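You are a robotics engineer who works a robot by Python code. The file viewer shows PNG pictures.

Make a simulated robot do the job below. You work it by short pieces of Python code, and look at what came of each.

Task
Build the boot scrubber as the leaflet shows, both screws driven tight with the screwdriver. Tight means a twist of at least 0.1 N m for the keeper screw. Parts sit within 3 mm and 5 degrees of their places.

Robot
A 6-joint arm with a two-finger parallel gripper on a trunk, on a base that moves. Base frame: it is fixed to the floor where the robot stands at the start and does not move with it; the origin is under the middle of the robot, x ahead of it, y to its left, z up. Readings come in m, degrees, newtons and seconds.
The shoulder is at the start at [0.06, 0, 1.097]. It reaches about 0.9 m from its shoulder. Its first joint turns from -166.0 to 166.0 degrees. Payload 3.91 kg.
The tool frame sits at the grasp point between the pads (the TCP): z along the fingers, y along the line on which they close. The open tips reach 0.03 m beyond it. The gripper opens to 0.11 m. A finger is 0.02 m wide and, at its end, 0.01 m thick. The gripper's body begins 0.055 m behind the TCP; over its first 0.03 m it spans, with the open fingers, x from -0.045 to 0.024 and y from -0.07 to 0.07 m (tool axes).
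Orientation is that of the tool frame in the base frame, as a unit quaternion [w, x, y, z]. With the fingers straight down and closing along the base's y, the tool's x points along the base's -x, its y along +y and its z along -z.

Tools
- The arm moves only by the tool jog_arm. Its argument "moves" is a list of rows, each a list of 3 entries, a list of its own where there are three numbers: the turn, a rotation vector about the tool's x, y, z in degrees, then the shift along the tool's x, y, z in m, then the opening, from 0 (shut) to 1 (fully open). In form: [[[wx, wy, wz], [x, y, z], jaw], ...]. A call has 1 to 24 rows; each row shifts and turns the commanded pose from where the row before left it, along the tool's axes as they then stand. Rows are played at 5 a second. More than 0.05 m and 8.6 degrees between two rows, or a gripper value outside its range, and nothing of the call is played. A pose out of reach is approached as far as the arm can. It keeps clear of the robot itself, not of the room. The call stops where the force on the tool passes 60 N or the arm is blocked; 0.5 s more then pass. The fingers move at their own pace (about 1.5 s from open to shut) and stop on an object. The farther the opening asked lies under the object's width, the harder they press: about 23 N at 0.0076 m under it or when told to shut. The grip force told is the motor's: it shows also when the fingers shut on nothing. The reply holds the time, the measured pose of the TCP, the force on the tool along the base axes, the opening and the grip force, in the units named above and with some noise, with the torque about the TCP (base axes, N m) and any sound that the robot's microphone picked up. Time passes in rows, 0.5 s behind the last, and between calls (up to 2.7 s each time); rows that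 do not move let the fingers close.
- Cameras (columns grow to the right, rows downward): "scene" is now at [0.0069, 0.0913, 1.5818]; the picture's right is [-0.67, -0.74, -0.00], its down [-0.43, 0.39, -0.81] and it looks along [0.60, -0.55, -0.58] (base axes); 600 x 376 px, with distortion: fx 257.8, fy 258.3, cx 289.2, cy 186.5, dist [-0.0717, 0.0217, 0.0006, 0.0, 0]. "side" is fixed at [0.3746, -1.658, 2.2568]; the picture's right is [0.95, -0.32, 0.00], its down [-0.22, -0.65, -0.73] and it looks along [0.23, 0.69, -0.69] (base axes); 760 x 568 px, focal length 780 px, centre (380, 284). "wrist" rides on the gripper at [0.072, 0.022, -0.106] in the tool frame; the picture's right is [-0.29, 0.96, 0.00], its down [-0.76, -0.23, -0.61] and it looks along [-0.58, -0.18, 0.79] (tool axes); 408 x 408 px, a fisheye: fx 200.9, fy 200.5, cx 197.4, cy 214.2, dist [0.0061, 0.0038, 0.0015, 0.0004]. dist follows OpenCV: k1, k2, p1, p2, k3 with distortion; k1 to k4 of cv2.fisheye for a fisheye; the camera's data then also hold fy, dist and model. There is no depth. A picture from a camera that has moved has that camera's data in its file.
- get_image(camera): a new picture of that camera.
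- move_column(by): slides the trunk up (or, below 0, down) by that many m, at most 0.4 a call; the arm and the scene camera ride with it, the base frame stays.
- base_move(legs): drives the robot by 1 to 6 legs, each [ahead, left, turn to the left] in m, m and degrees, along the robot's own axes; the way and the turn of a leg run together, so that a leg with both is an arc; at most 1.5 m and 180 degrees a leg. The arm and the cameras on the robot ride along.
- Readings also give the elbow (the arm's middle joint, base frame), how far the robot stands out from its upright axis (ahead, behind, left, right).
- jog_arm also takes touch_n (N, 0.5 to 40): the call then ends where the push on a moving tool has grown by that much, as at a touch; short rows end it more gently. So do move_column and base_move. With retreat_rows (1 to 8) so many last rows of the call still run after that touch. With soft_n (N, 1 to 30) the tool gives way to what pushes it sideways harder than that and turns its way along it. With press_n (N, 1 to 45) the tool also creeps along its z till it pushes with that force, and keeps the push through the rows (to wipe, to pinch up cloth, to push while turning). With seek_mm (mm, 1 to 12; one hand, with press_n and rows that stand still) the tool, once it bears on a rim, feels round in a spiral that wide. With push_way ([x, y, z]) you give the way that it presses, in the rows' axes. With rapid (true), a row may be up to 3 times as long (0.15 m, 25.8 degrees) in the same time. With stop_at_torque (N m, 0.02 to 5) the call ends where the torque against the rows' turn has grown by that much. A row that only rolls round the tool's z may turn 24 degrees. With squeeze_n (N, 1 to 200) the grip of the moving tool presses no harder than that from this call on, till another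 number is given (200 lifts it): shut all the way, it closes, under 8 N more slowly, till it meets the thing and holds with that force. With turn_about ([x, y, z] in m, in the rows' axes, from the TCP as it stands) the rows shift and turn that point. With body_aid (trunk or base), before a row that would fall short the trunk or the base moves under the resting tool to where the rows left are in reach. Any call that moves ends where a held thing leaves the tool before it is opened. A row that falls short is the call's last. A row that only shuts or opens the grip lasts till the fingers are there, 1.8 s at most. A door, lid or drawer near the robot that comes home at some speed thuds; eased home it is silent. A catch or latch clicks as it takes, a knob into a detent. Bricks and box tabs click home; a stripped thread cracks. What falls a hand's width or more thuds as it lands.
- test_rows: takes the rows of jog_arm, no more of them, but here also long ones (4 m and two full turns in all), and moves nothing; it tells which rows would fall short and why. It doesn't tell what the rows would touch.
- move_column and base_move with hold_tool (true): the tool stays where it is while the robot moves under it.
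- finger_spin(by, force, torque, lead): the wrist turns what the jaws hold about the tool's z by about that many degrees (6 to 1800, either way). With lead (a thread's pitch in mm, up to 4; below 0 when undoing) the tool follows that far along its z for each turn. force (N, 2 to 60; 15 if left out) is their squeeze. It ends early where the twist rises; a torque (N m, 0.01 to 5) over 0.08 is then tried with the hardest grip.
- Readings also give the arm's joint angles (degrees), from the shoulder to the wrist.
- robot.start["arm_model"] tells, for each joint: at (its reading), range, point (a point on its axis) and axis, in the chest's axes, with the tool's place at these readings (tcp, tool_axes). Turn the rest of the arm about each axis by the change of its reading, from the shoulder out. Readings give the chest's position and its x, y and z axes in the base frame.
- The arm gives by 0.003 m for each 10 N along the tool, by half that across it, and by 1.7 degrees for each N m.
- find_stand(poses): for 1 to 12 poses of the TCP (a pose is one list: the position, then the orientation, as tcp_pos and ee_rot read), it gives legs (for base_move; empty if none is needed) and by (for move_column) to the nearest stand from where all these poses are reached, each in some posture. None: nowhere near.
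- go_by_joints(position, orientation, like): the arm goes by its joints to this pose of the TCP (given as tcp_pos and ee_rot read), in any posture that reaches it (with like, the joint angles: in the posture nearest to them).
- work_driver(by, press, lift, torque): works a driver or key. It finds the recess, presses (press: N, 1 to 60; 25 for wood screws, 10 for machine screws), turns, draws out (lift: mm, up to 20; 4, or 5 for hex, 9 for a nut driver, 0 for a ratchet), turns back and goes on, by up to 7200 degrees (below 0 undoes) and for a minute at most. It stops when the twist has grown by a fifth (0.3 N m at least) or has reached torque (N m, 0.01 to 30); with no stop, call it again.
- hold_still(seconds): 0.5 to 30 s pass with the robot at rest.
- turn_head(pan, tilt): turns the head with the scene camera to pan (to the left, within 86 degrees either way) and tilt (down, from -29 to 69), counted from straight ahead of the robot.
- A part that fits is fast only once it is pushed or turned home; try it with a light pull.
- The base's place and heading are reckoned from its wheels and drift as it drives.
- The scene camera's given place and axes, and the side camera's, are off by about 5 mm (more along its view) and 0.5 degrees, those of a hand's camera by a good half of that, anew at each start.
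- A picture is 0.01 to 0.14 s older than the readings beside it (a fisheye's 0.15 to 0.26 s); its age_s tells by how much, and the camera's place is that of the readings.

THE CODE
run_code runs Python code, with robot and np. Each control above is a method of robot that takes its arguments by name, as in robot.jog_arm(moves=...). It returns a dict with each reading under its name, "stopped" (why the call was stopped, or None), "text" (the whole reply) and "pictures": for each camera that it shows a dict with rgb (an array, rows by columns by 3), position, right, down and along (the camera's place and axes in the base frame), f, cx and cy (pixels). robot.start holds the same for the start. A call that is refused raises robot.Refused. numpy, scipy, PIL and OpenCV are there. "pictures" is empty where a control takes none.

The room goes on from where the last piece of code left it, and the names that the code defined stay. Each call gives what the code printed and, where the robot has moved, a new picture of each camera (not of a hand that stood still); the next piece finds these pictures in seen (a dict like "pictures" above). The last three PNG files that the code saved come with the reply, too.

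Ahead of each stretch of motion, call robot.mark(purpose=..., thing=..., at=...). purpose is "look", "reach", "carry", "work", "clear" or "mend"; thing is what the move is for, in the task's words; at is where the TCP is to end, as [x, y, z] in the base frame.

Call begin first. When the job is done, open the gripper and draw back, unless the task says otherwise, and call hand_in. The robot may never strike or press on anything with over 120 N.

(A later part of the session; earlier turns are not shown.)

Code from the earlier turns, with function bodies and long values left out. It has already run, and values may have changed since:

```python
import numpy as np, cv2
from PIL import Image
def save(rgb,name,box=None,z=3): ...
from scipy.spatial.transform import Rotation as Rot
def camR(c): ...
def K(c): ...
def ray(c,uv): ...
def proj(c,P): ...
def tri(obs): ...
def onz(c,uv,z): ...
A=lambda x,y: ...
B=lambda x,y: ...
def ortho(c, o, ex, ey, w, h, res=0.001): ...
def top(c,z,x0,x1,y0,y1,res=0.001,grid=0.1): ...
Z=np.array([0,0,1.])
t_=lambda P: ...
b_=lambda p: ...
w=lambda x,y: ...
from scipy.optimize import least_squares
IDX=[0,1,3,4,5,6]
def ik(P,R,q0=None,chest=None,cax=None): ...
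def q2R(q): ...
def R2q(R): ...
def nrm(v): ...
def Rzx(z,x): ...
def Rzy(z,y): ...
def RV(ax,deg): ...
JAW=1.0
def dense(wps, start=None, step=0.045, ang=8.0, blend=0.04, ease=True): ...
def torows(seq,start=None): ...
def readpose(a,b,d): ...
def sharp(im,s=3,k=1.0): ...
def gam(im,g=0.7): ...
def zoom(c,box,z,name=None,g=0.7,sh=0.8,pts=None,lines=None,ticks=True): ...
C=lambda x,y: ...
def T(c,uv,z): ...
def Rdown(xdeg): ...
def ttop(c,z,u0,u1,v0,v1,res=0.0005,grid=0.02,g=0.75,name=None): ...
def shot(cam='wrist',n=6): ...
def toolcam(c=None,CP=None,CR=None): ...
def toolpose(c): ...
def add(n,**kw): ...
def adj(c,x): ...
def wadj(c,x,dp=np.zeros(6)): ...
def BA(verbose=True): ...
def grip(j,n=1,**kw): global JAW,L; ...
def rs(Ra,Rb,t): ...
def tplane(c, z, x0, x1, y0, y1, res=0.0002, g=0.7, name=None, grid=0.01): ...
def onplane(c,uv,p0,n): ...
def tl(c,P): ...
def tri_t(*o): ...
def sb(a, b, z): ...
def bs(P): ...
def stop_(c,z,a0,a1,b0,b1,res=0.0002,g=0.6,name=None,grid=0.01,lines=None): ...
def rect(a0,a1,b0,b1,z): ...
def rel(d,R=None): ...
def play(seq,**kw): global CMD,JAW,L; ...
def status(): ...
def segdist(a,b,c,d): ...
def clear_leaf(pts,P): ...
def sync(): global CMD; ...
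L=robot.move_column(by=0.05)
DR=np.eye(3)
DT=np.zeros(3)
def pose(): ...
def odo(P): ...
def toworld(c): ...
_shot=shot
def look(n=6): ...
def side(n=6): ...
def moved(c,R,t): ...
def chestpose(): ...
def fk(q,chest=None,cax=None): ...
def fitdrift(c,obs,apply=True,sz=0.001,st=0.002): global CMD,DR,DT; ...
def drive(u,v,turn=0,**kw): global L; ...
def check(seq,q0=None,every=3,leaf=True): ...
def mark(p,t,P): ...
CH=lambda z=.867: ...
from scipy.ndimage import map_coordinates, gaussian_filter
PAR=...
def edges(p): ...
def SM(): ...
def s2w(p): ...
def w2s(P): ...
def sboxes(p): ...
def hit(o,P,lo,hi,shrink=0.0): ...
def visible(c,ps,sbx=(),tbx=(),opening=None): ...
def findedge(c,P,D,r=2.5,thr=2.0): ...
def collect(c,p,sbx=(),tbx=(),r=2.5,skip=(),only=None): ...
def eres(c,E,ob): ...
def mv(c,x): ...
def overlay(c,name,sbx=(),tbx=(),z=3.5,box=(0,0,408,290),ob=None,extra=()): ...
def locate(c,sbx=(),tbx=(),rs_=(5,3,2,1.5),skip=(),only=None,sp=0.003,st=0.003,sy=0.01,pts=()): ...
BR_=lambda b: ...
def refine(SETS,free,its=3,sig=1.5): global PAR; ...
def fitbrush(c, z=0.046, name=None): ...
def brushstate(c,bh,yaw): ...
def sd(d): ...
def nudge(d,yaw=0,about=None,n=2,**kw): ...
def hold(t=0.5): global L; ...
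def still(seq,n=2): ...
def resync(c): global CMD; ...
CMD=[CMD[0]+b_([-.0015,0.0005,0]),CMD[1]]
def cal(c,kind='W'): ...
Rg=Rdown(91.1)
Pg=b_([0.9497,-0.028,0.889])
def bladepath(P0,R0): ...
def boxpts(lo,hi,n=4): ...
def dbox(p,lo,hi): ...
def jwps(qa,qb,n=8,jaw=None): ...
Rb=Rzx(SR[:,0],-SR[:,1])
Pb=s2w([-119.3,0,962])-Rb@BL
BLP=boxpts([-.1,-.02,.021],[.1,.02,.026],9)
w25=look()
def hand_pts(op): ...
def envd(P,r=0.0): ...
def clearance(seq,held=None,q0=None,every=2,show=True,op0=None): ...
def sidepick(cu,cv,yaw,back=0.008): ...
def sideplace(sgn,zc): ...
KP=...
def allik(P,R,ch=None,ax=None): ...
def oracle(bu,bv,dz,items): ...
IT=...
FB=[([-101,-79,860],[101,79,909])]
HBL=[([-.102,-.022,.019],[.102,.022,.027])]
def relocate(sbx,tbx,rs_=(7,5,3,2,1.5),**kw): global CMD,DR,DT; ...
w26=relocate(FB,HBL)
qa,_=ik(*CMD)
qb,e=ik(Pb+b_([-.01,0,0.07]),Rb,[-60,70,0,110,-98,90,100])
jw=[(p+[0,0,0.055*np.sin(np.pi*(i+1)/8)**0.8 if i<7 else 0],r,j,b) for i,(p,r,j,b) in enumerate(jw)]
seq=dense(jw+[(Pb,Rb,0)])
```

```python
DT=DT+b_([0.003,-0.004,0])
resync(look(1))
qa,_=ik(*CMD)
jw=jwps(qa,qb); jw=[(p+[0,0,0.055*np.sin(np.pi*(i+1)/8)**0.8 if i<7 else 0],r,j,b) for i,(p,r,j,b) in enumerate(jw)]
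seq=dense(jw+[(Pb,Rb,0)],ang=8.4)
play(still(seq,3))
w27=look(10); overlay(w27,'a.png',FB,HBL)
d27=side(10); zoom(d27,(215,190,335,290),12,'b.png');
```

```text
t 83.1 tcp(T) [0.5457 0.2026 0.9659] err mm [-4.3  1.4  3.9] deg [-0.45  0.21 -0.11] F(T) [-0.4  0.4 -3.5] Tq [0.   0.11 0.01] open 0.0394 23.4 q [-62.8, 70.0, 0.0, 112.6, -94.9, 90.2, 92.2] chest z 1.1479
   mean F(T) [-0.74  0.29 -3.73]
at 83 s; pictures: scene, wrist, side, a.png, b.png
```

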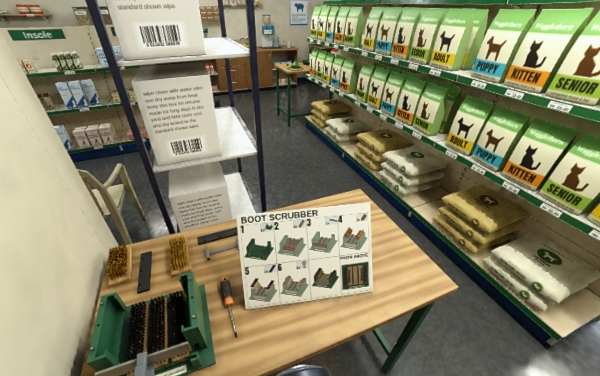

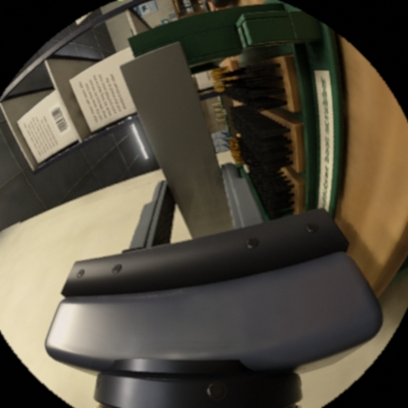

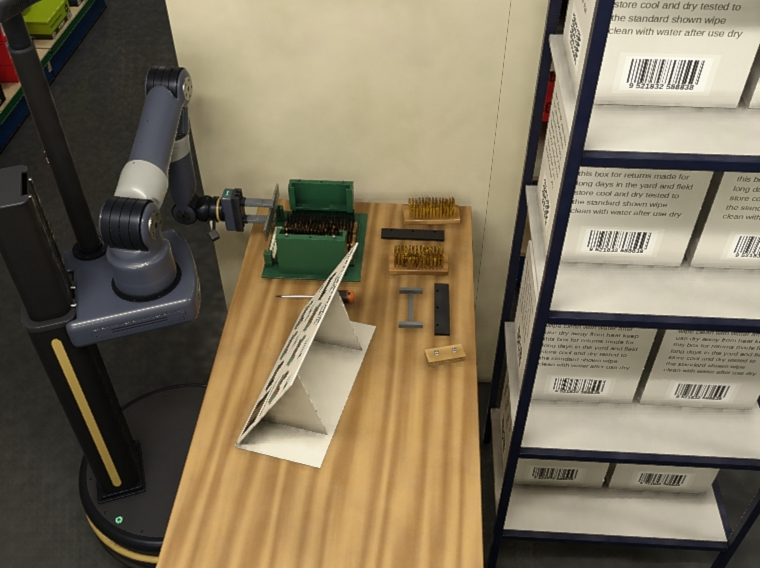

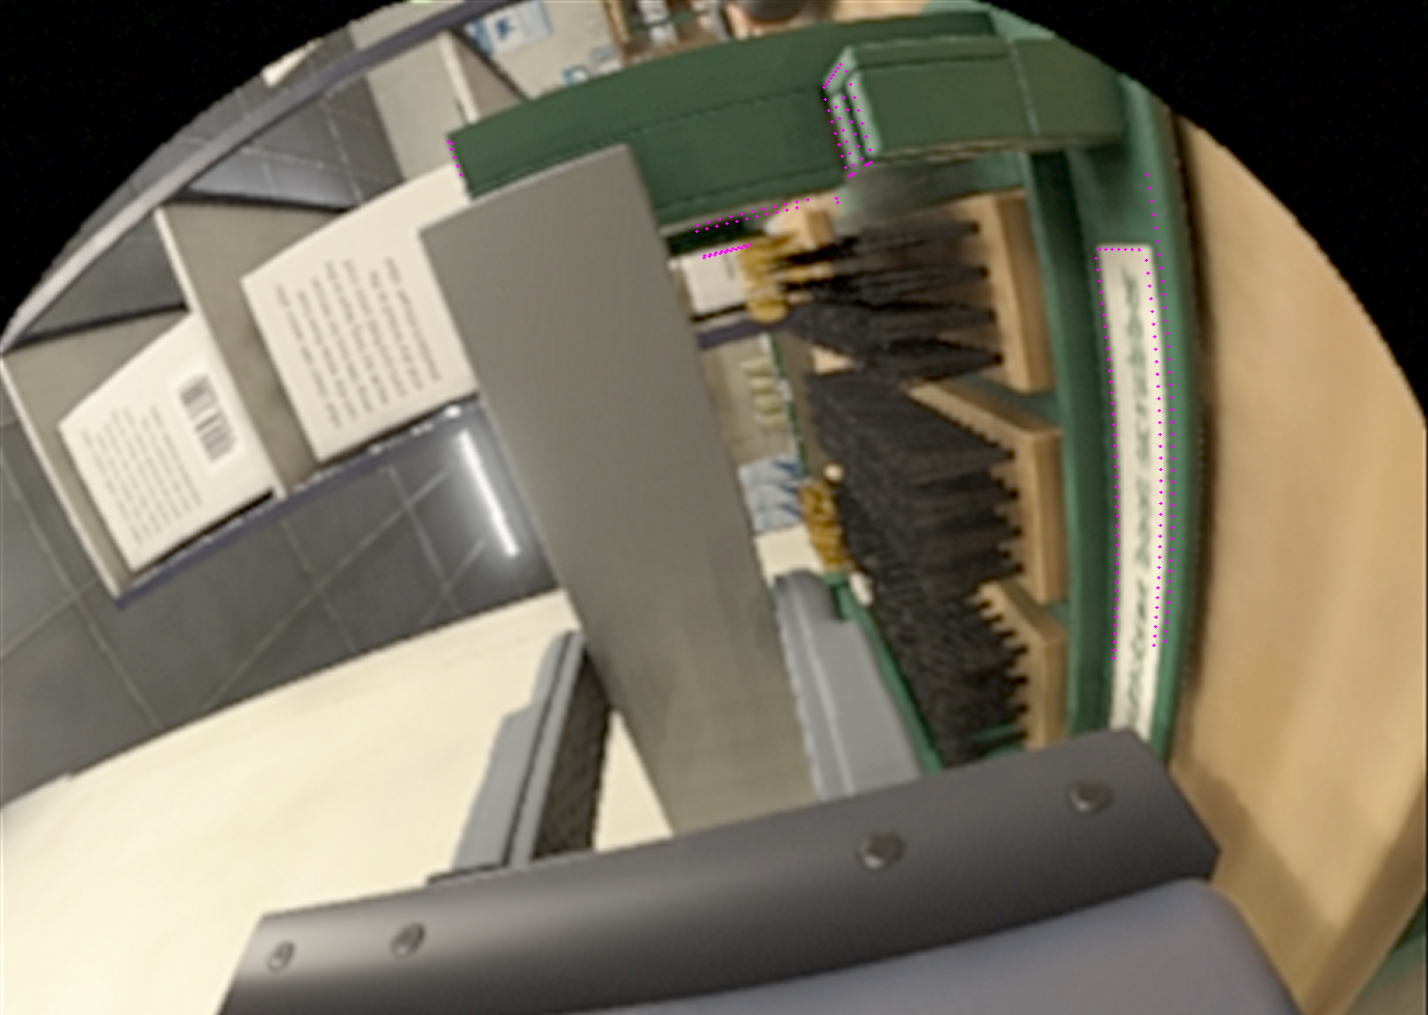

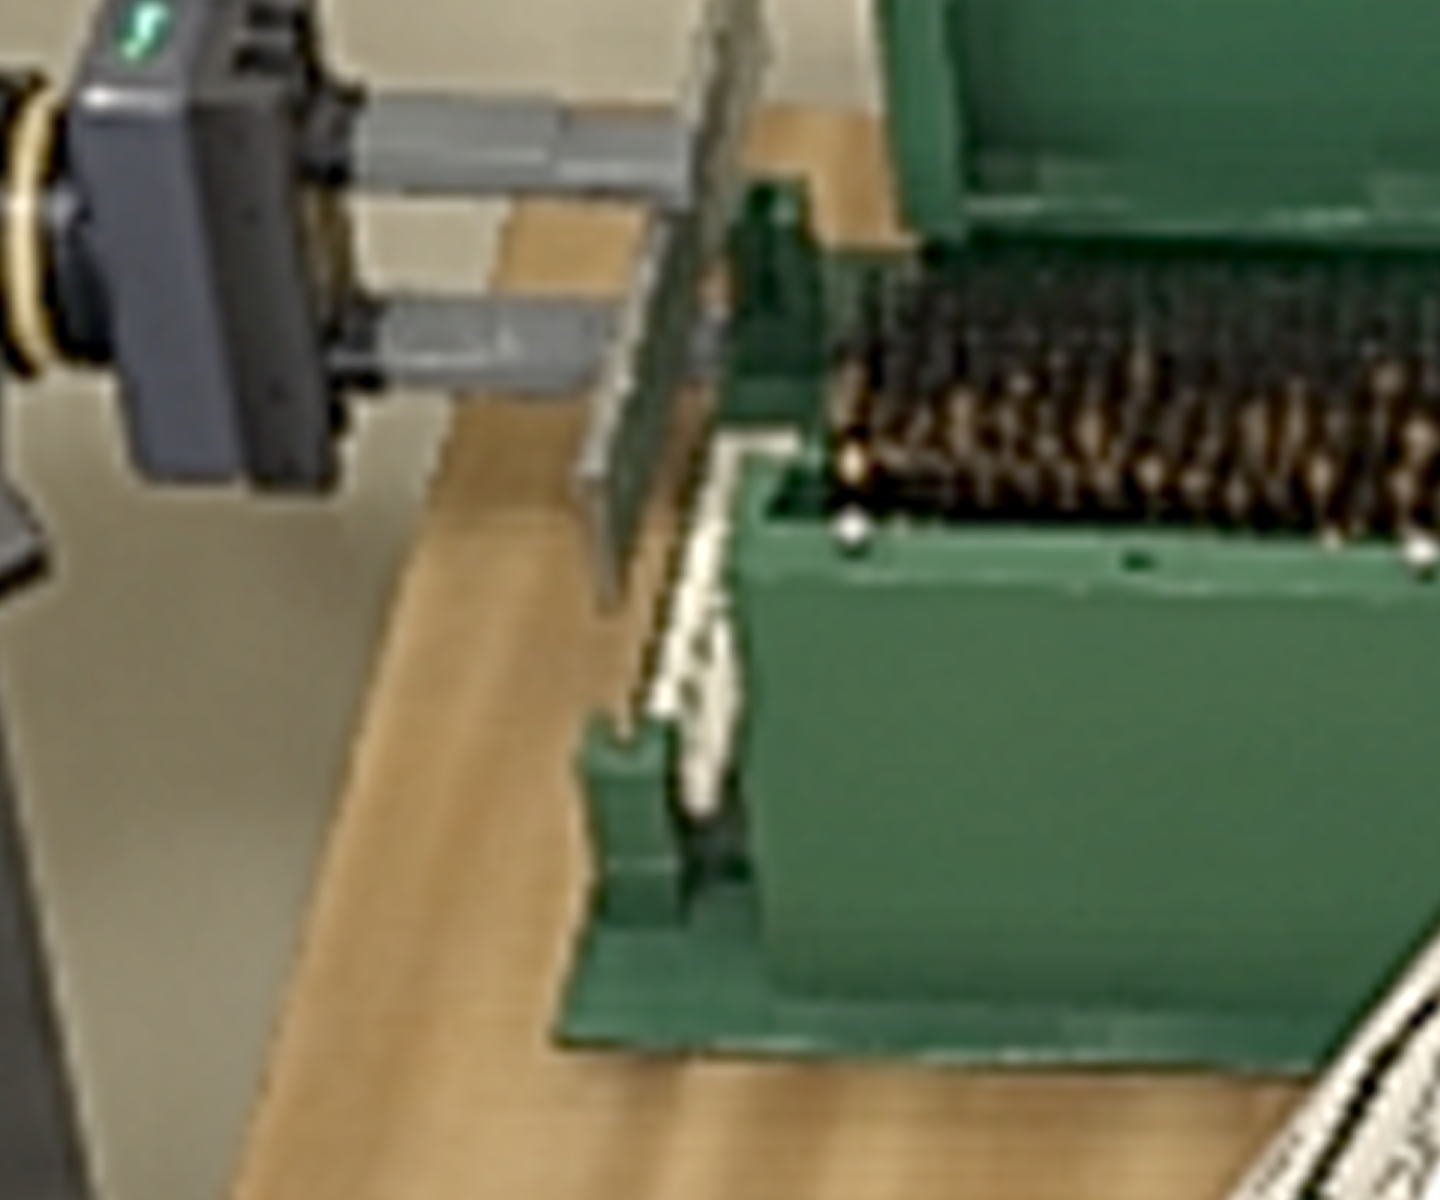

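```python
_edges=edges
def edges(p):
    E=_edges(p); g=type('o',(),p); A_=lambda *a:np.array(a,float)
    for s_,n in((1,'L'),(-1,'R')):
        E['vo'+n]=(A_(g.t0,s_*g.to,g.zt-3),A_(g.t0,s_*g.to,g.zp+3)); E['vi'+n]=(A_(g.t0,s_*g.ti,g.zt-3),A_(g.t0,s_*g.ti,g.zp+3))
        E['wq'+n]=(A_(-g.wa,s_*g.wo,g.zw-3),A_(-g.wa,s_*g.wo,g.zp+5))
    return E
def visible(c,ps,sbx=(),tbx=(),opening=None):
    o=w2s(c['position']); ok=np.ones(len(ps),bool)
    for lo,hi in sboxes(PAR): ok&=~hit(o,ps,np.array(lo,float),np.array(hi,float),0.4)
    for lo,hi in sbx: ok&=~hit(o,ps,np.array(lo,float),np.array(hi,float),-1.5)
    P=s2w(ps); uv=proj(c,P)
    if 'P' in c:
        h=(c.get('open',L['opening']) if opening is None else opening)/2; o=tl(c,c['position']); q=tl(c,P)
        tb=[([-.045,-.055,-.125],[.025,.055,-.055]),([-.026,-.075,-.125],[.026,.075,-.075]),([-.011,h,-.06],[.011,h+.017,.008]),([-.011,h,-.06],[.011,h+.011,.031]),([-.011,-h,-.06],[.011,-h-.017,.008]),([-.011,-h,-.06],[.011,-h-.011,.031])]+list(tbx)
        for lo,hi in tb: ok&=~hit(o,q,np.array(lo,float),np.array(hi,float),-.002)
        ok&=(np.hypot(uv[:,0]-c['cx'],uv[:,1]-c['cy'])<221)&(uv.min(1)>4)&(uv.max(1)<403)
    return ok
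FB=[([-93,-76,860],[93,76,909]),([-100,-78,860],[100,78,879])]
w27=locate(w27,FB,HBL,(5,3,2,1.5),sp=0.005,st=0.002,skip=('s1','tib','s0','pf'))
def fitblade(c,W=0.040,z0=0.0208):
    x=np.array([0.1004,-0.0006,z0,0,0,0])
    def pts(x):
        R=Rot.from_rotvec(x[3:]).as_matrix(); o=np.array([x[0]-.1,x[1],x[2]])
        a=[[.1,y,0] for y in np.linspace(-.017,.017,10)]; ts=np.r_[np.linspace(.097,.018,20)]
        b=[[t,W/2,0] for t in ts]; d=[[t,-W/2,0] for t in np.r_[ts,-.02,-.028,-.036,-.044]]
        return [(c['P']+(o+np.array(q)@R.T)@c['R'].T,c['R']@R@np.array(D)) for q,D in((a,[0,1,0]),(b,[1,0,0]),(d,[1,0,0]))]
    for r in(3,2,1.5):
        ob=[findedge(c,P,D,r) for P,D in pts(x)]
        fn=lambda x:np.concatenate([((proj(c,P)-o[0])*o[1]).sum(1)[o[2]]/.3 for (P,D),o in zip(pts(x),ob)]+[[(x[2]-z0)/.001],x[3:]/.006])
        x=least_squares(fn,x,loss='cauchy',x_scale=1e-3).x
    print('blade',x[:3]*1e3,np.degrees(x[3:])); return x
xb0=fitblade(w25); xb=fitblade(w27)
def bladecorners(c,x,T_=0.005):
    R=Rot.from_rotvec(x[3:]).as_matrix(); o=np.array([x[0]-.1,x[1],x[2]])
    return {k:w2s(c['P']+c['R']@(o+R@np.array(p))) for k,p in dict(rb=[.1,.02,T_/2],lb=[-.1,.02,T_/2],rt=[.1,-.02,T_/2],lt=[-.1,-.02,T_/2]).items()}
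bc=bladecorners(w27,xb); print(bc)
overlay(w27,'a.png',FB,HBL,z=6,box=(110,0,350,160))
d27c=locate(dict(d27,P=d27['position'],R=np.eye(3)),only=('zz',)) if False else d27
ln=lambda *p:[s2w(q) for q in p]
g=type('o',(),PAR)
zoom(d27,(250,175,300,275),14,'b.png',lines=[ln(bc['rb'],bc['rt'],bc['lt'],bc['lb'],bc['rb']),ln([g.t0,-g.to,g.zp],[g.t0,-g.to,g.zt],[g.t1,-g.to,g.zt],[g.t1,-g.to,g.zp]),ln([g.t0,g.ti,g.zp],[g.t0,g.ti,g.zt],[g.t0,g.to,g.zt],[g.t1,g.to,g.zt],[g.t1,g.ti,g.zt],[g.t1,g.ti,g.zp])]);
```

```text
tool shift mm [1.17 1.15 0.42] rot [0.01 0.09 0.37] n 82 med px 0.2
blade [100.4681  -0.3257  20.5711] [-0.0403  0.047  -0.2492]
blade [101.368   -0.099   20.5337] [ 0.0208 -1.6772 -0.6849]
{'rb': array([-117.9001,  -99.2921,  945.5003]), 'lb': array([-123.5253,  100.5899,  941.8358]), 'rt': array([-117.8483,  -98.5584,  985.4926]), 'lt': array([-123.4735,  101.3236,  981.8282])}
at 83 s; pictures: a.png, b.png
```

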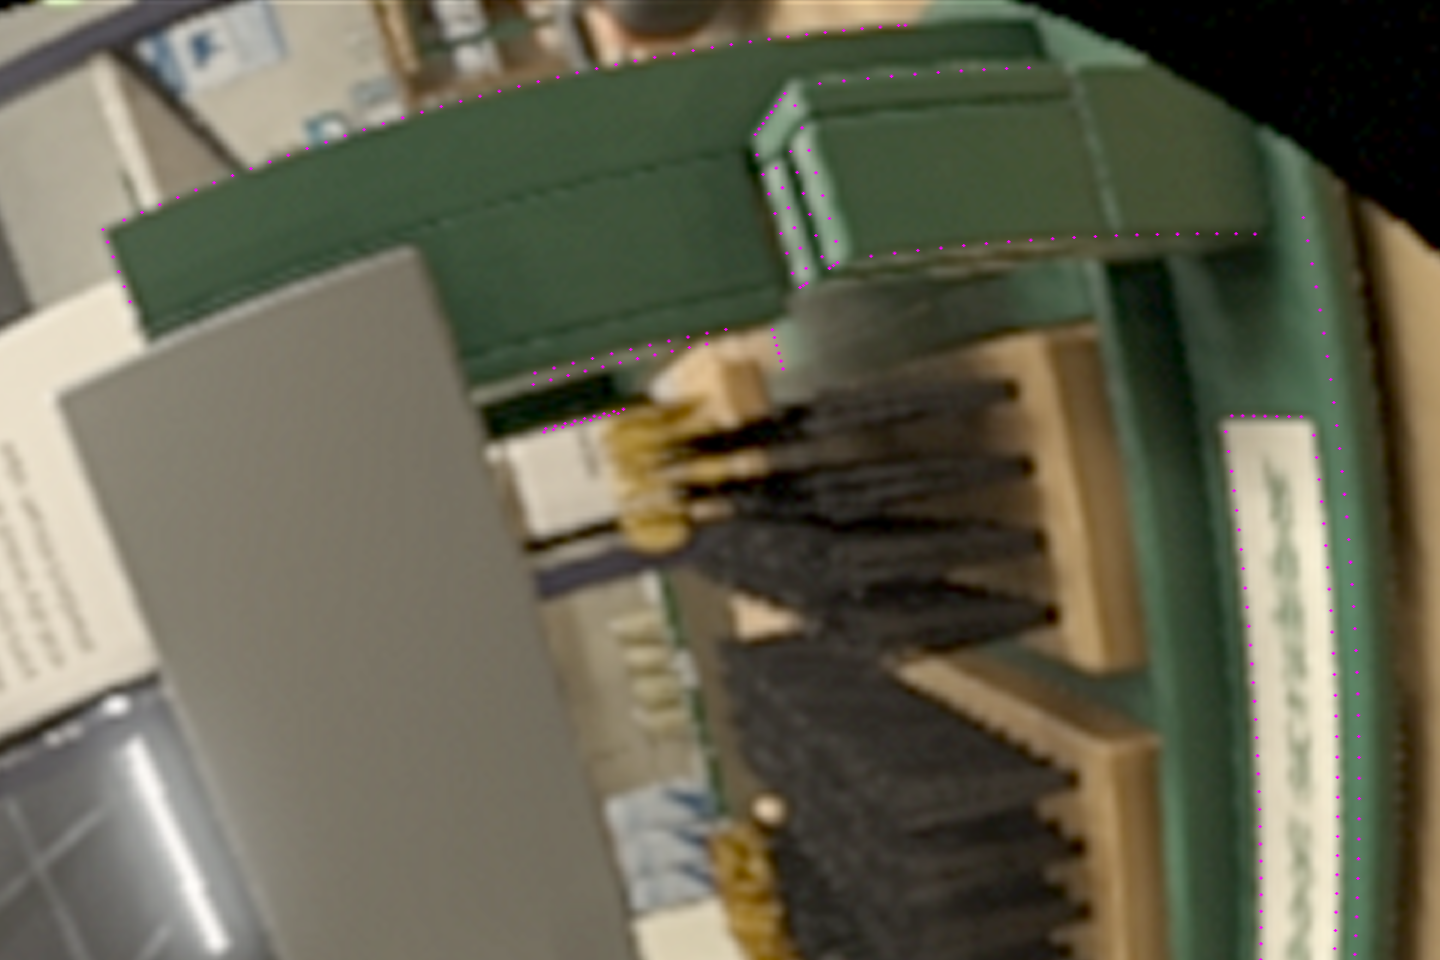

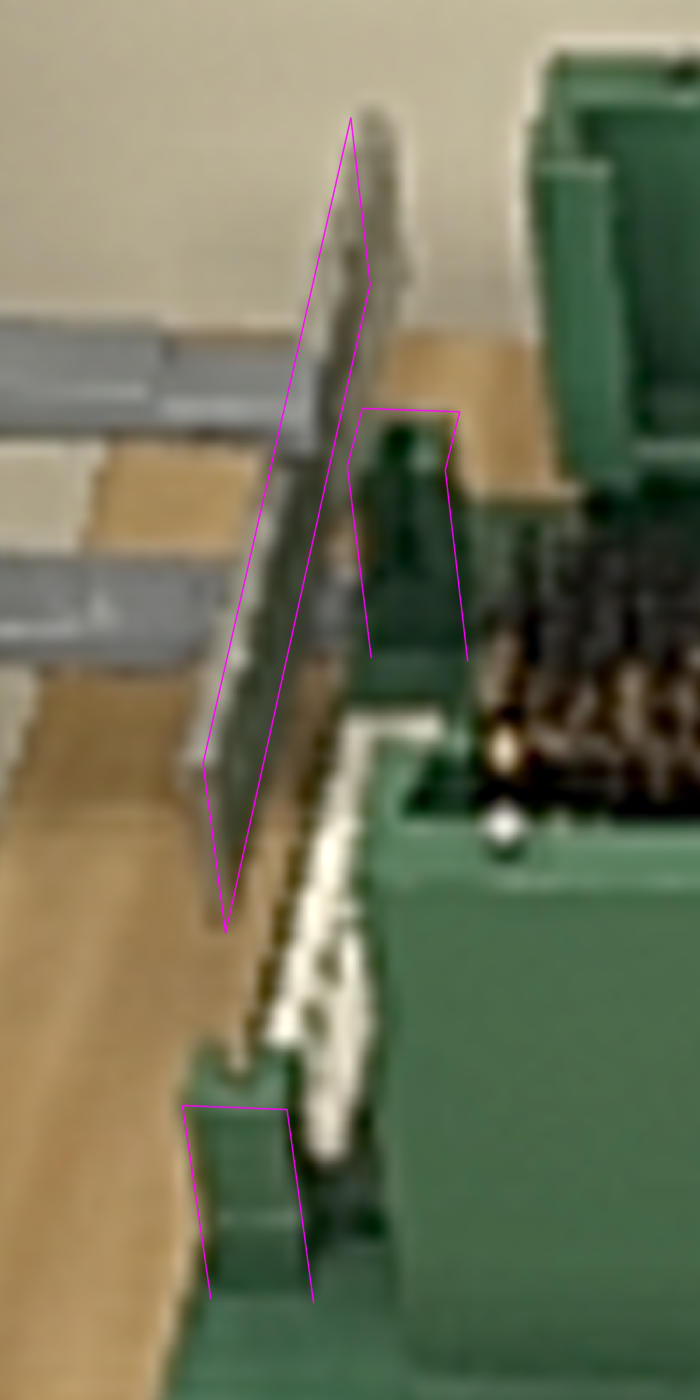

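```python
bc=bladecorners(w27,xb0); print(bc)
def bladebox(c,x,T_=.005):
    R=Rot.from_rotvec(x[3:]).as_matrix(); o=np.array([x[0]-.1,x[1],x[2]]); F=lambda p:c['P']+c['R']@(o+R@np.array(p))
    return [[F([.1,.02,0]),F([.1,-.02,0]),F([-.1,-.02,0]),F([-.1,-.02,T_]),F([-.1,.02,T_]),F([.1,.02,T_]),F([.1,.02,0])]]
posts=lambda:[ln([g.t0,-g.to,g.zp],[g.t0,-g.to,g.zt],[g.t1,-g.to,g.zt],[g.t1,-g.to,g.zp]),ln([g.t0,g.ti,g.zp],[g.t0,g.ti,g.zt],[g.t0,g.to,g.zt],[g.t1,g.to,g.zt],[g.t1,g.ti,g.zt],[g.t1,g.ti,g.zp])]
zoom(d27,(250,175,300,275),14,'b.png',lines=bladebox(w27,xb0)+posts(),sh=0);
s27=_shot('scene',10)
zoom(s27,(85,320,215,376),11,'a.png',g=0.6);
```

```text
{'rb': array([-120.8946,  -98.3644,  944.9624]), 'lb': array([-120.5005,  101.618 ,  942.8074]), 'rt': array([-120.7935,  -97.9346,  984.9591]), 'lt': array([-120.3993,  102.0478,  982.8041])}
at 83 s; pictures: b.png, a.png
```

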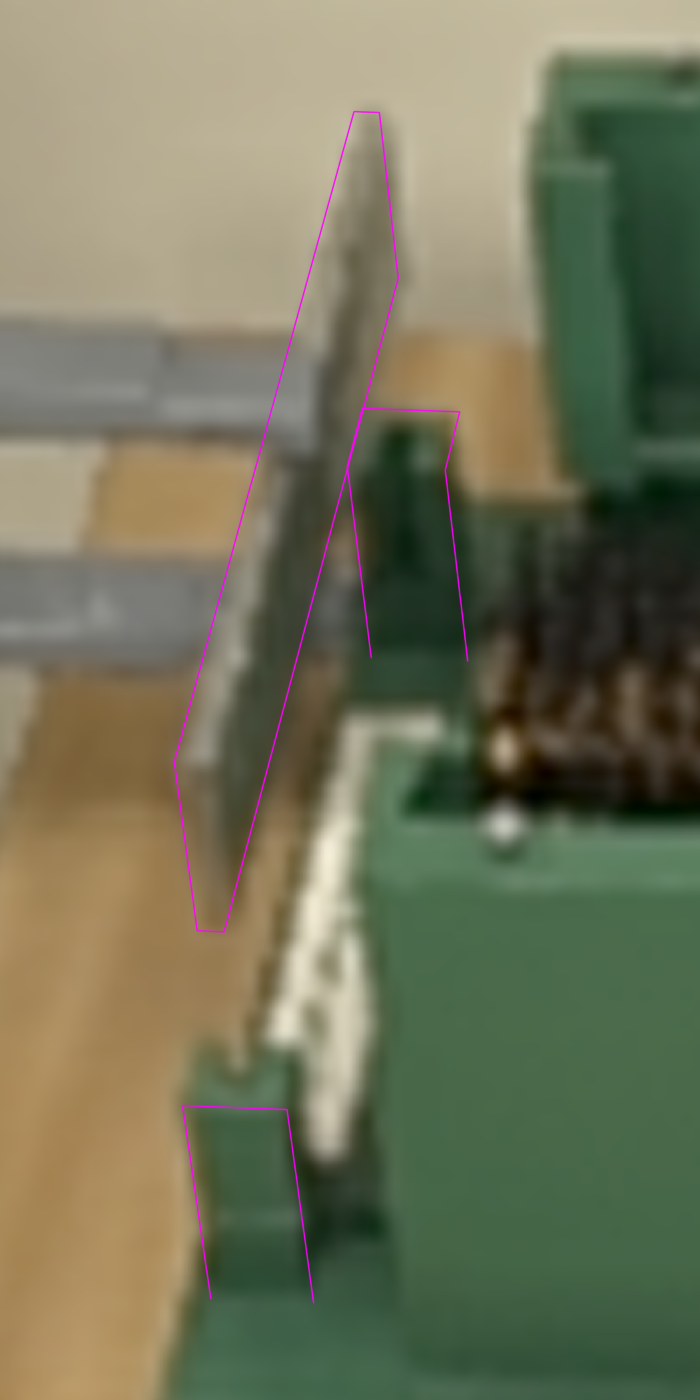

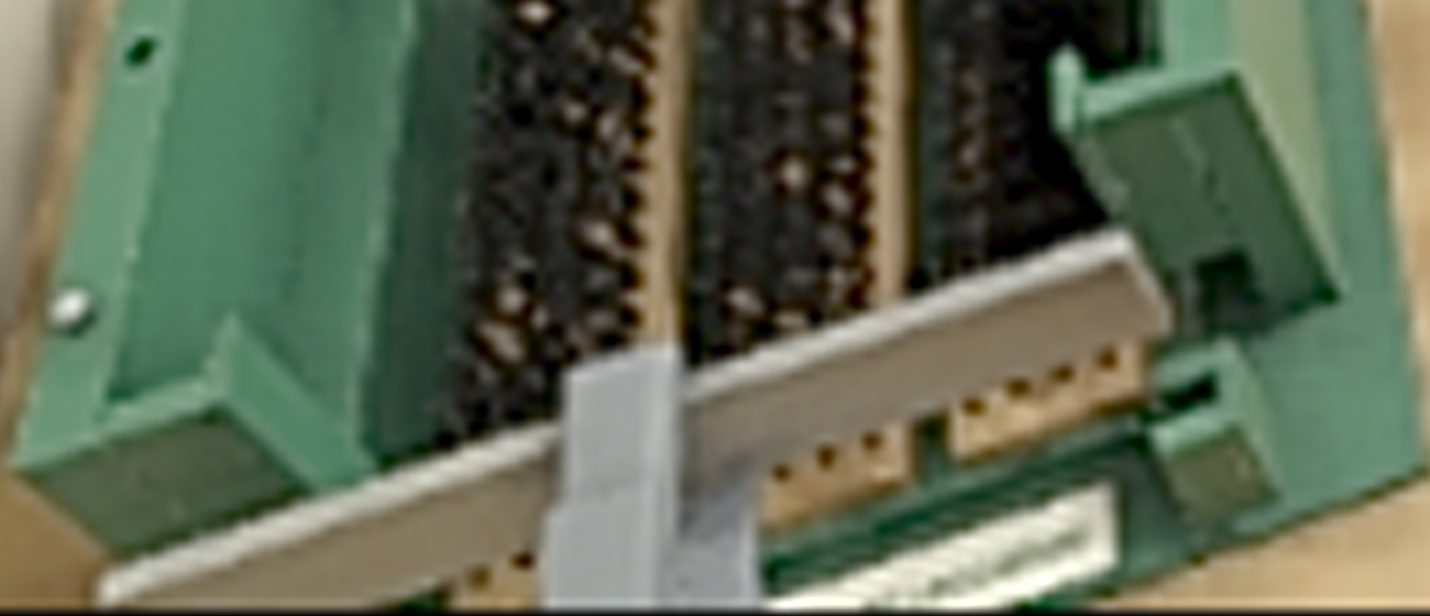

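```python
def adjust(c,d,rot=(0,0,0),about=None):
    # relative correction in scrubber axes (mm, deg) about a world point; returns new commanded pose
    Rr=Rot.from_rotvec(SM()[0]@np.radians(rot)).as_matrix(); a=c['P'] if about is None else about
    dP=a+Rr@(c['P']-a)+sd(d)-c['P']
    return CMD[0]+dP,Rr@CMD[1]
ctr=s2w((bc['rb']+bc['lb'])/2)
P1,R1=adjust(w27,[0.8,-1.1,-32.5],[1.1,0,0.11],ctr)
play(still(dense([(P1,R1,0)],step=0.015),3))
w28=locate(look(10),FB,HBL,(4,3,2,1.5),sp=0.004,st=0.002,skip=('s1','tib','s0','pf','t1'))
bc=bladecorners(w28,xb0,.006); print(bc)
overlay(w28,'a.png',FB,HBL,z=6,box=(110,0,350,160),extra=bladebox(w28,xb0,.006))
d28=side(10); zoom(d28,(250,190,300,280),14,'b.png',lines=bladebox(w28,xb0,.006)+posts(),sh=0);
```

```text
t 84.6 tcp(T) [0.5468 0.2008 0.9311] err mm [-4.   1.1  1.6] deg [-0.09 -0.09  0.11] F(T) [-0.4  0.2 -3.8] Tq [-0.01  0.08  0.02] open 0.0394 23.3 q [-62.6, 76.0, 0.0, 109.4, -95.5, 90.6, 96.5] chest z 1.1479
   mean F(T) [-0.05  0.09 -3.52]
tool shift mm [ 3.05  1.48 -1.6 ] rot [-0.48 -0.42 -0.74] n 82 med px 0.29
{'rb': array([-118.8885,  -98.3503,  909.1092]), 'lb': array([-116.801 ,  101.63  ,  909.9165]), 'rt': array([-119.1891,  -98.5089,  949.1062]), 'lt': array([-117.1015,  101.4713,  949.9135])}
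at 85 s; pictures: scene, wrist, side, a.png, b.png
```

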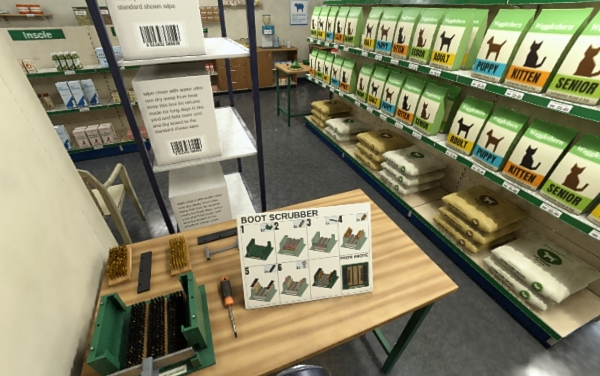

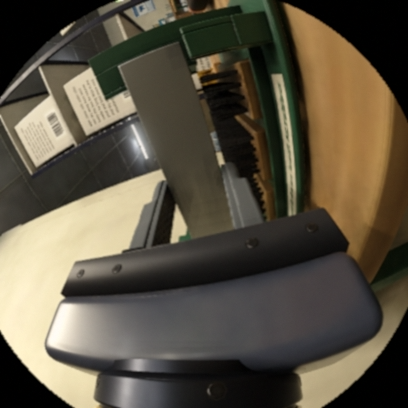

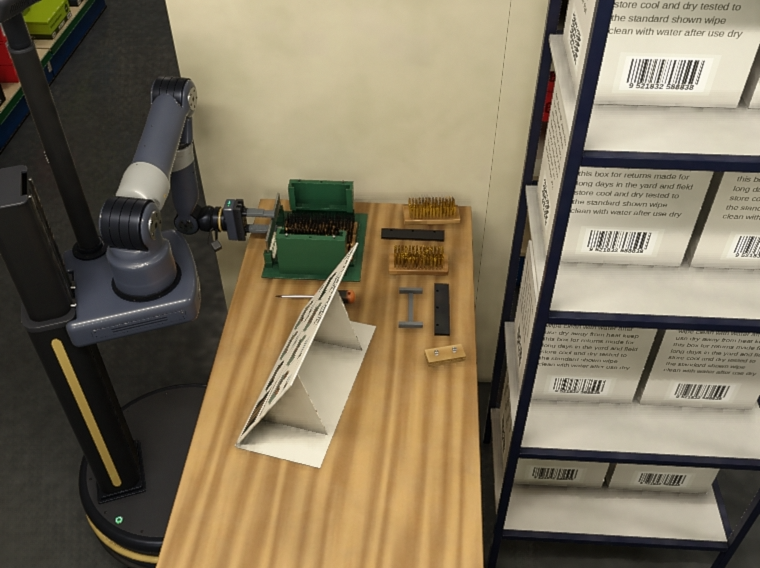

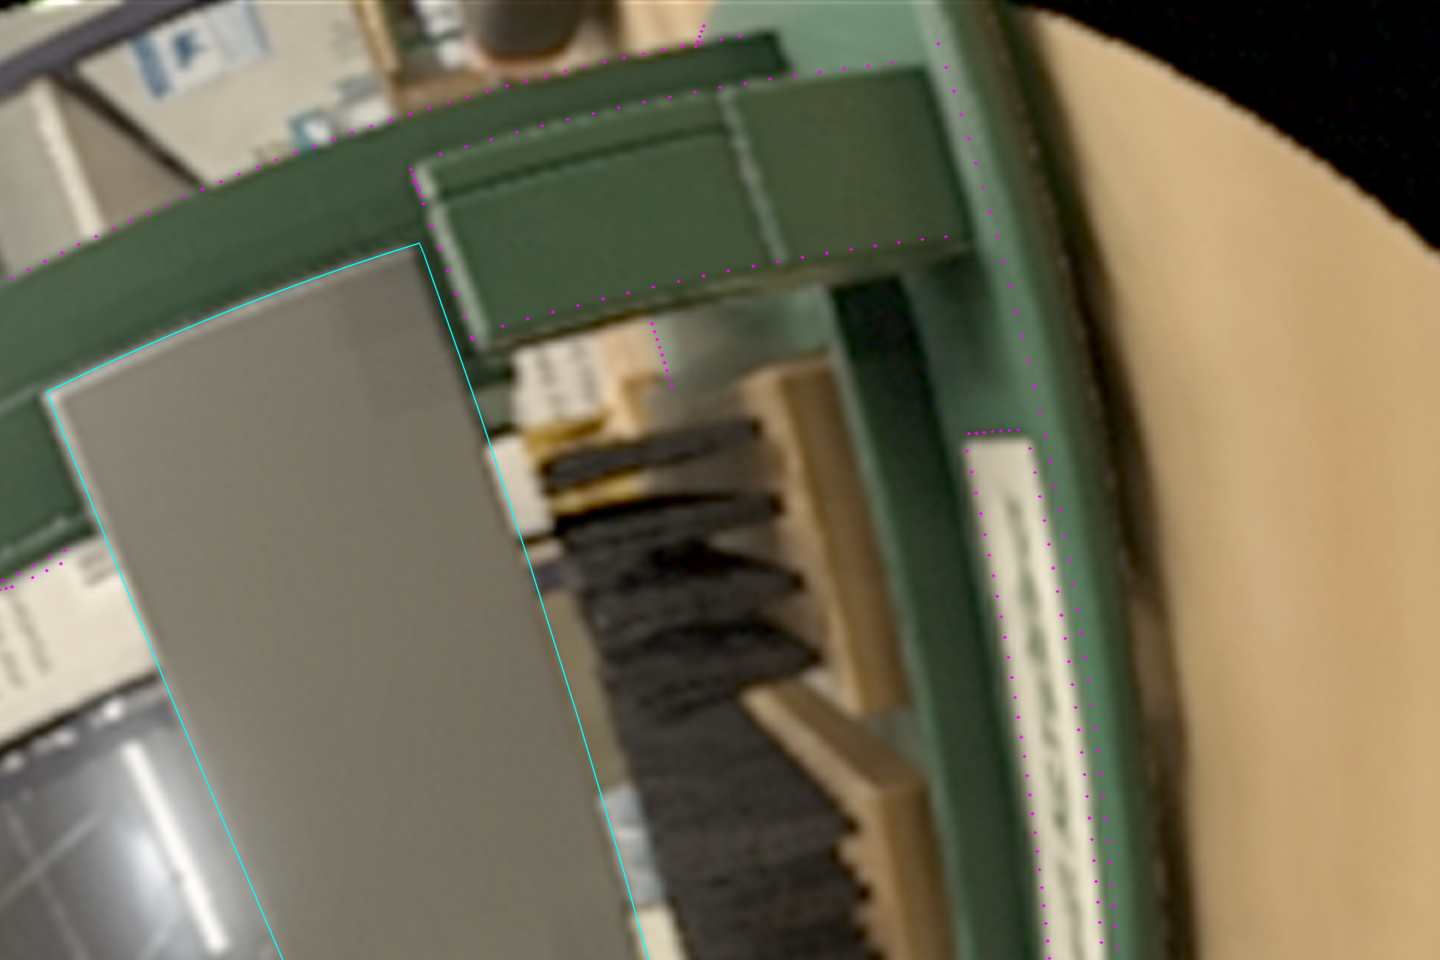

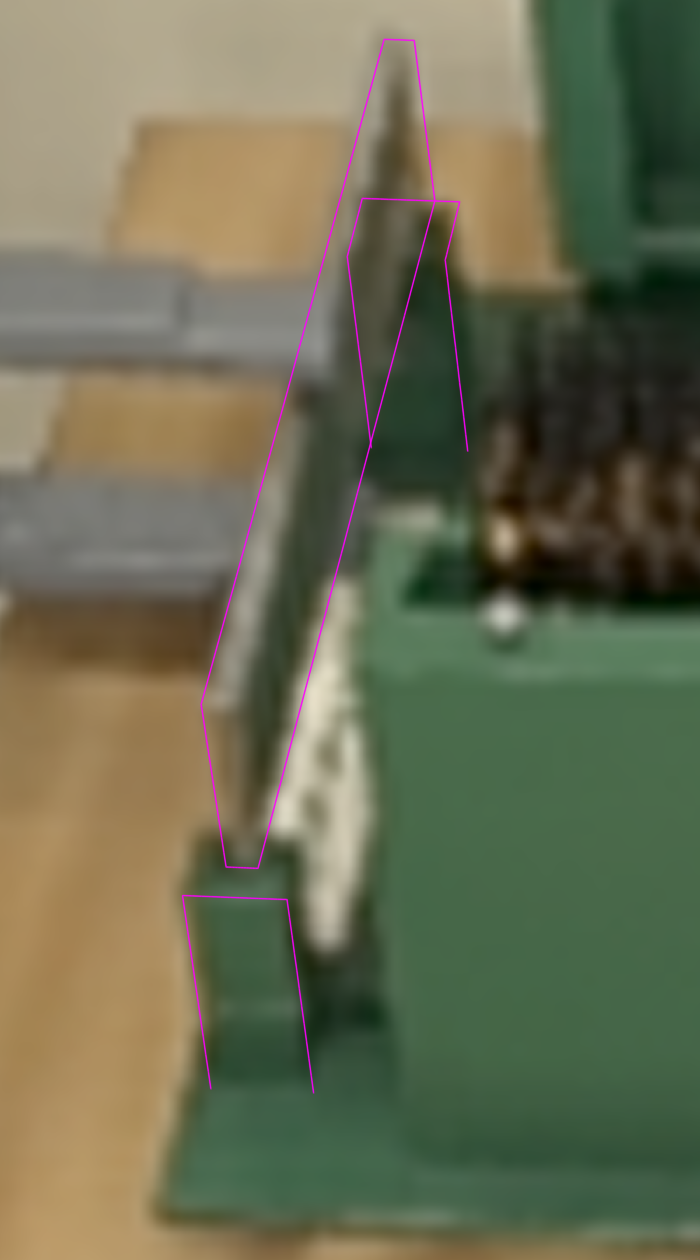

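```python
zz=zoom(w28,(160,10,260,75),14,'a.png',g=0.6,sh=0.3)
g_=tplane(w28,0.0137,0.06,0.125,0.0,0.075,0.00007,name='b.png',grid=0.005,g=0.6)
```

```text
at 85 s; pictures: a.png, b.png
```

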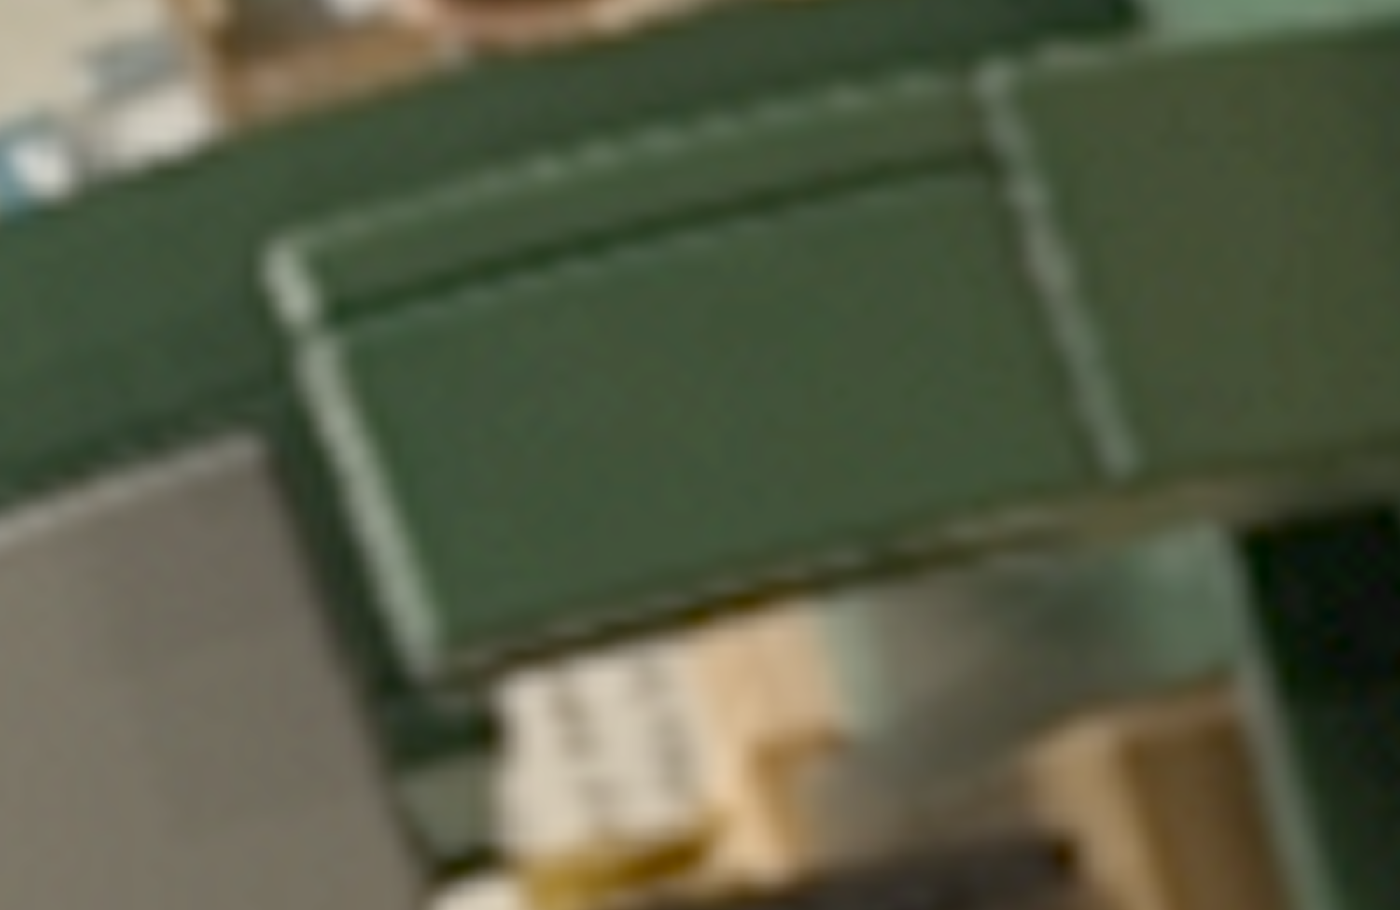

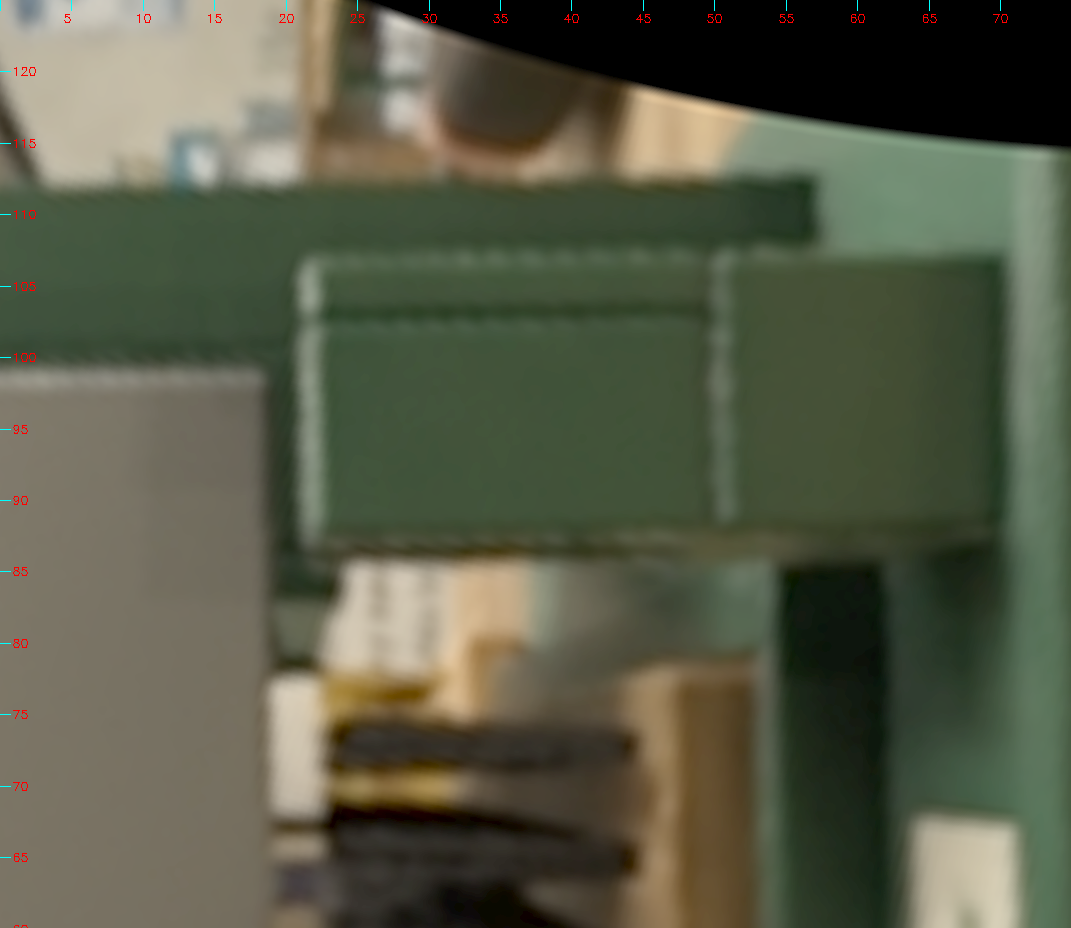

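```python
P=CMD[0]; R=CMD[1]; d=np.array([0,-1.2,0])
play([(P+sd(d),R,0)]*2+[(P+sd(d+[0,0,-1.5*k]),R,0) for k in range(1,10)],touch_n=3)
w29=look(); g_=tplane(w29,0.0137,0.06,0.125,-0.02,0.075,0.00008,name='b.png',grid=0.005,g=0.6)
```

```text
t 86.2 tcp(T) [0.547  0.1996 0.929 ] err mm [-3.8  1.1  0. ] deg [-0.16 -0.05  0.18] F(T) [ 0.1 -0.7 -2.7] Tq [-0.09  0.03  0.06] open 0.0394 23.2 q [-62.5, 76.6, 0.0, 109.3, -95.6, 90.7, 96.8] chest z 1.1479
   >> ["stopped in row 5: the force on the tool changed by as much as was asked; the commanded pose now lies on the row's line, as far along as the tool got"]
at 86 s; pictures: scene, wrist, side, b.png
```

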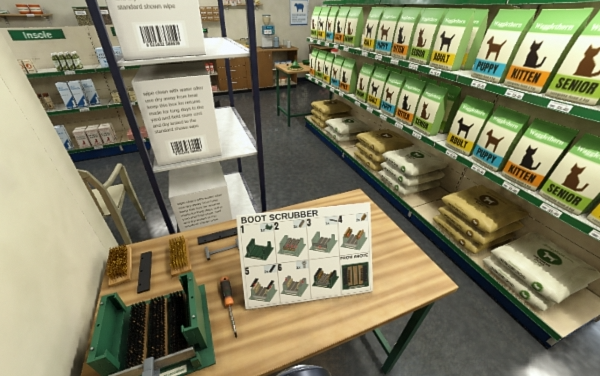

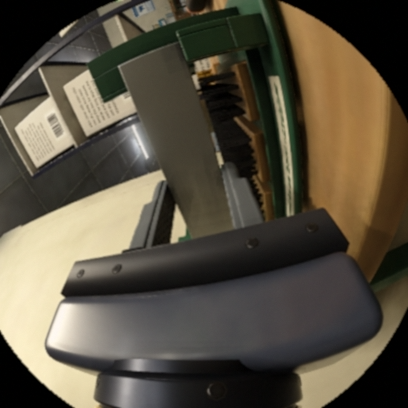

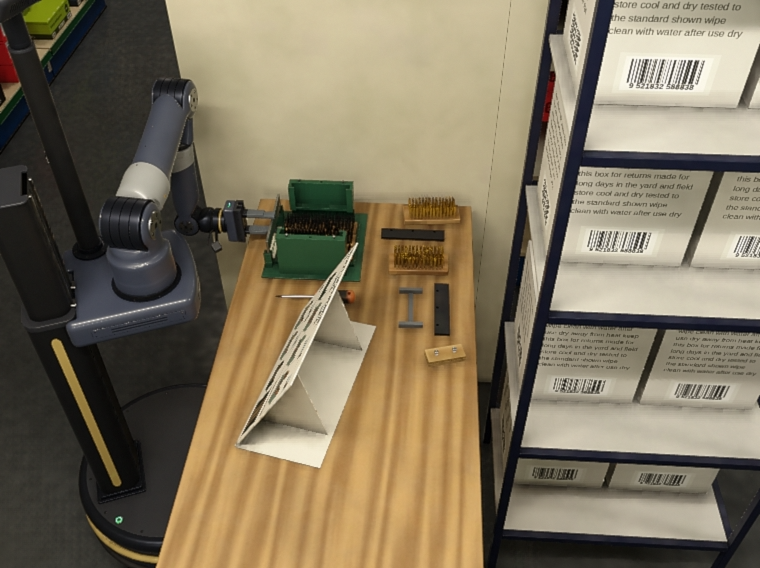

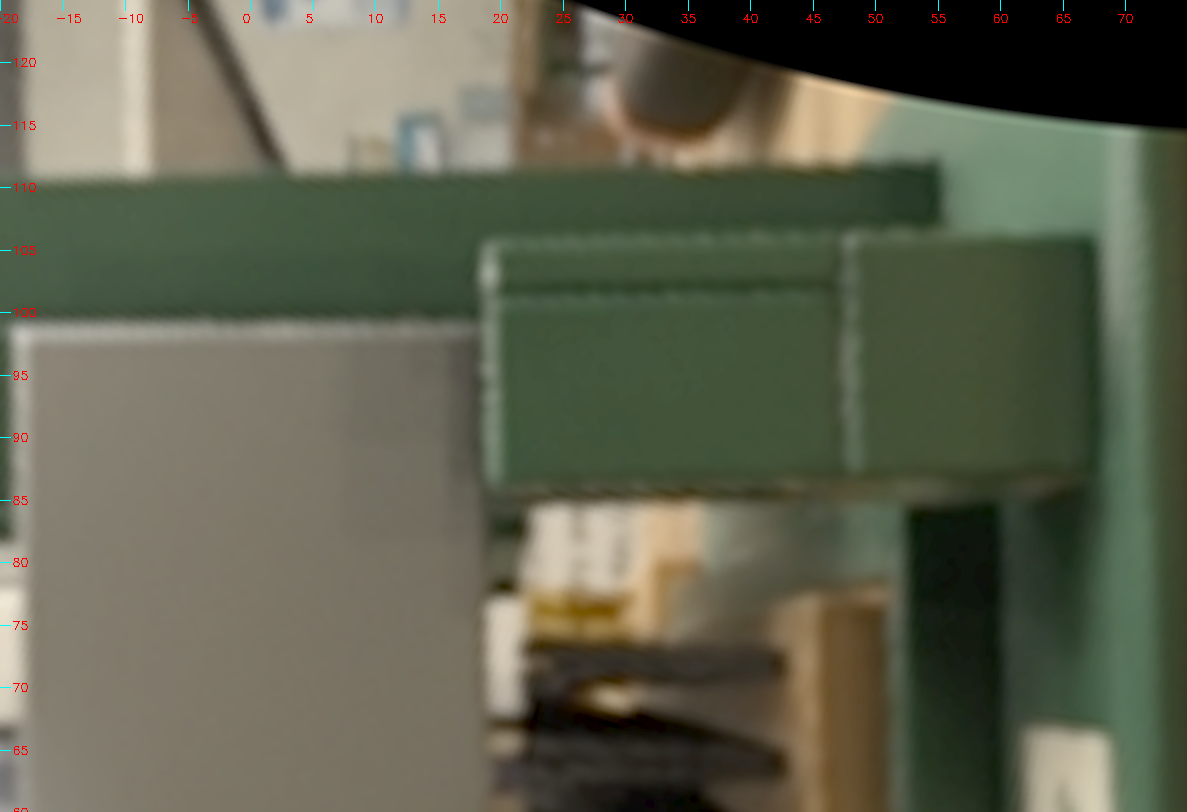

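```python
d29=side(20)
def vplane(c,b,a0,a1,z0,z1,res=0.1,g=0.7):
    im=gam(ortho(c,s2w([a0,b,z1]),SM()[0][:,0],-Z,int((a1-a0)/res),int((z1-z0)/res),res*1e-3),g).copy()
    for x in np.arange(np.ceil(a0/5)*5,a1,5):
        r=int((x-a0)/res); cv2.line(im,(r,0),(r,10),(0,255,255),1); cv2.putText(im,'%d'%x,(r-15,24),0,0.4,(255,0,0),1)
    return im
im=vplane(d29,-102,-145,-95,850,965,0.1)
Image.fromarray(im).save('a.png')
import matplotlib; matplotlib.use('Agg'); import matplotlib.pyplot as plt
def prof(c,b,z0,z1,a=np.arange(-140,-100,.25)):
    out=0; zs_=np.linspace(z0,z1,25)
    for z in zs_:
        uv=proj(c,s2w(np.stack([a,np.full_like(a,b),np.full_like(a,z)],1)))
        out=out+np.stack([map_coordinates(c['rgb'][...,j].astype(float),[uv[:,1],uv[:,0]],order=1) for j in range(3)],1)/25
    return a,out
fig,axs=plt.subplots(2,1,figsize=(12,9))
for ax_,(b,z0,z1,c) in zip(axs,[(-100,918,944,d29),(-104.8,882,903,d29)]):
    a_,o=prof(c,b,z0,z1)
    for j,col in enumerate('rgb'): ax_.plot(a_,o[:,j],col)
    ax_.set_xticks(np.arange(-140,-100,2)); ax_.grid()
plt.savefig('b.png'); plt.close()
```

```text
Traceback (most recent call last):
  File "code73", line 10, in <module>
    import matplotlib; matplotlib.use('Agg'); import matplotlib.pyplot as plt
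    ^^^^^^^^^^^^^^^^^
ModuleNotFoundError: No module named 'matplotlib'
at 86 s; pictures: a.png
```

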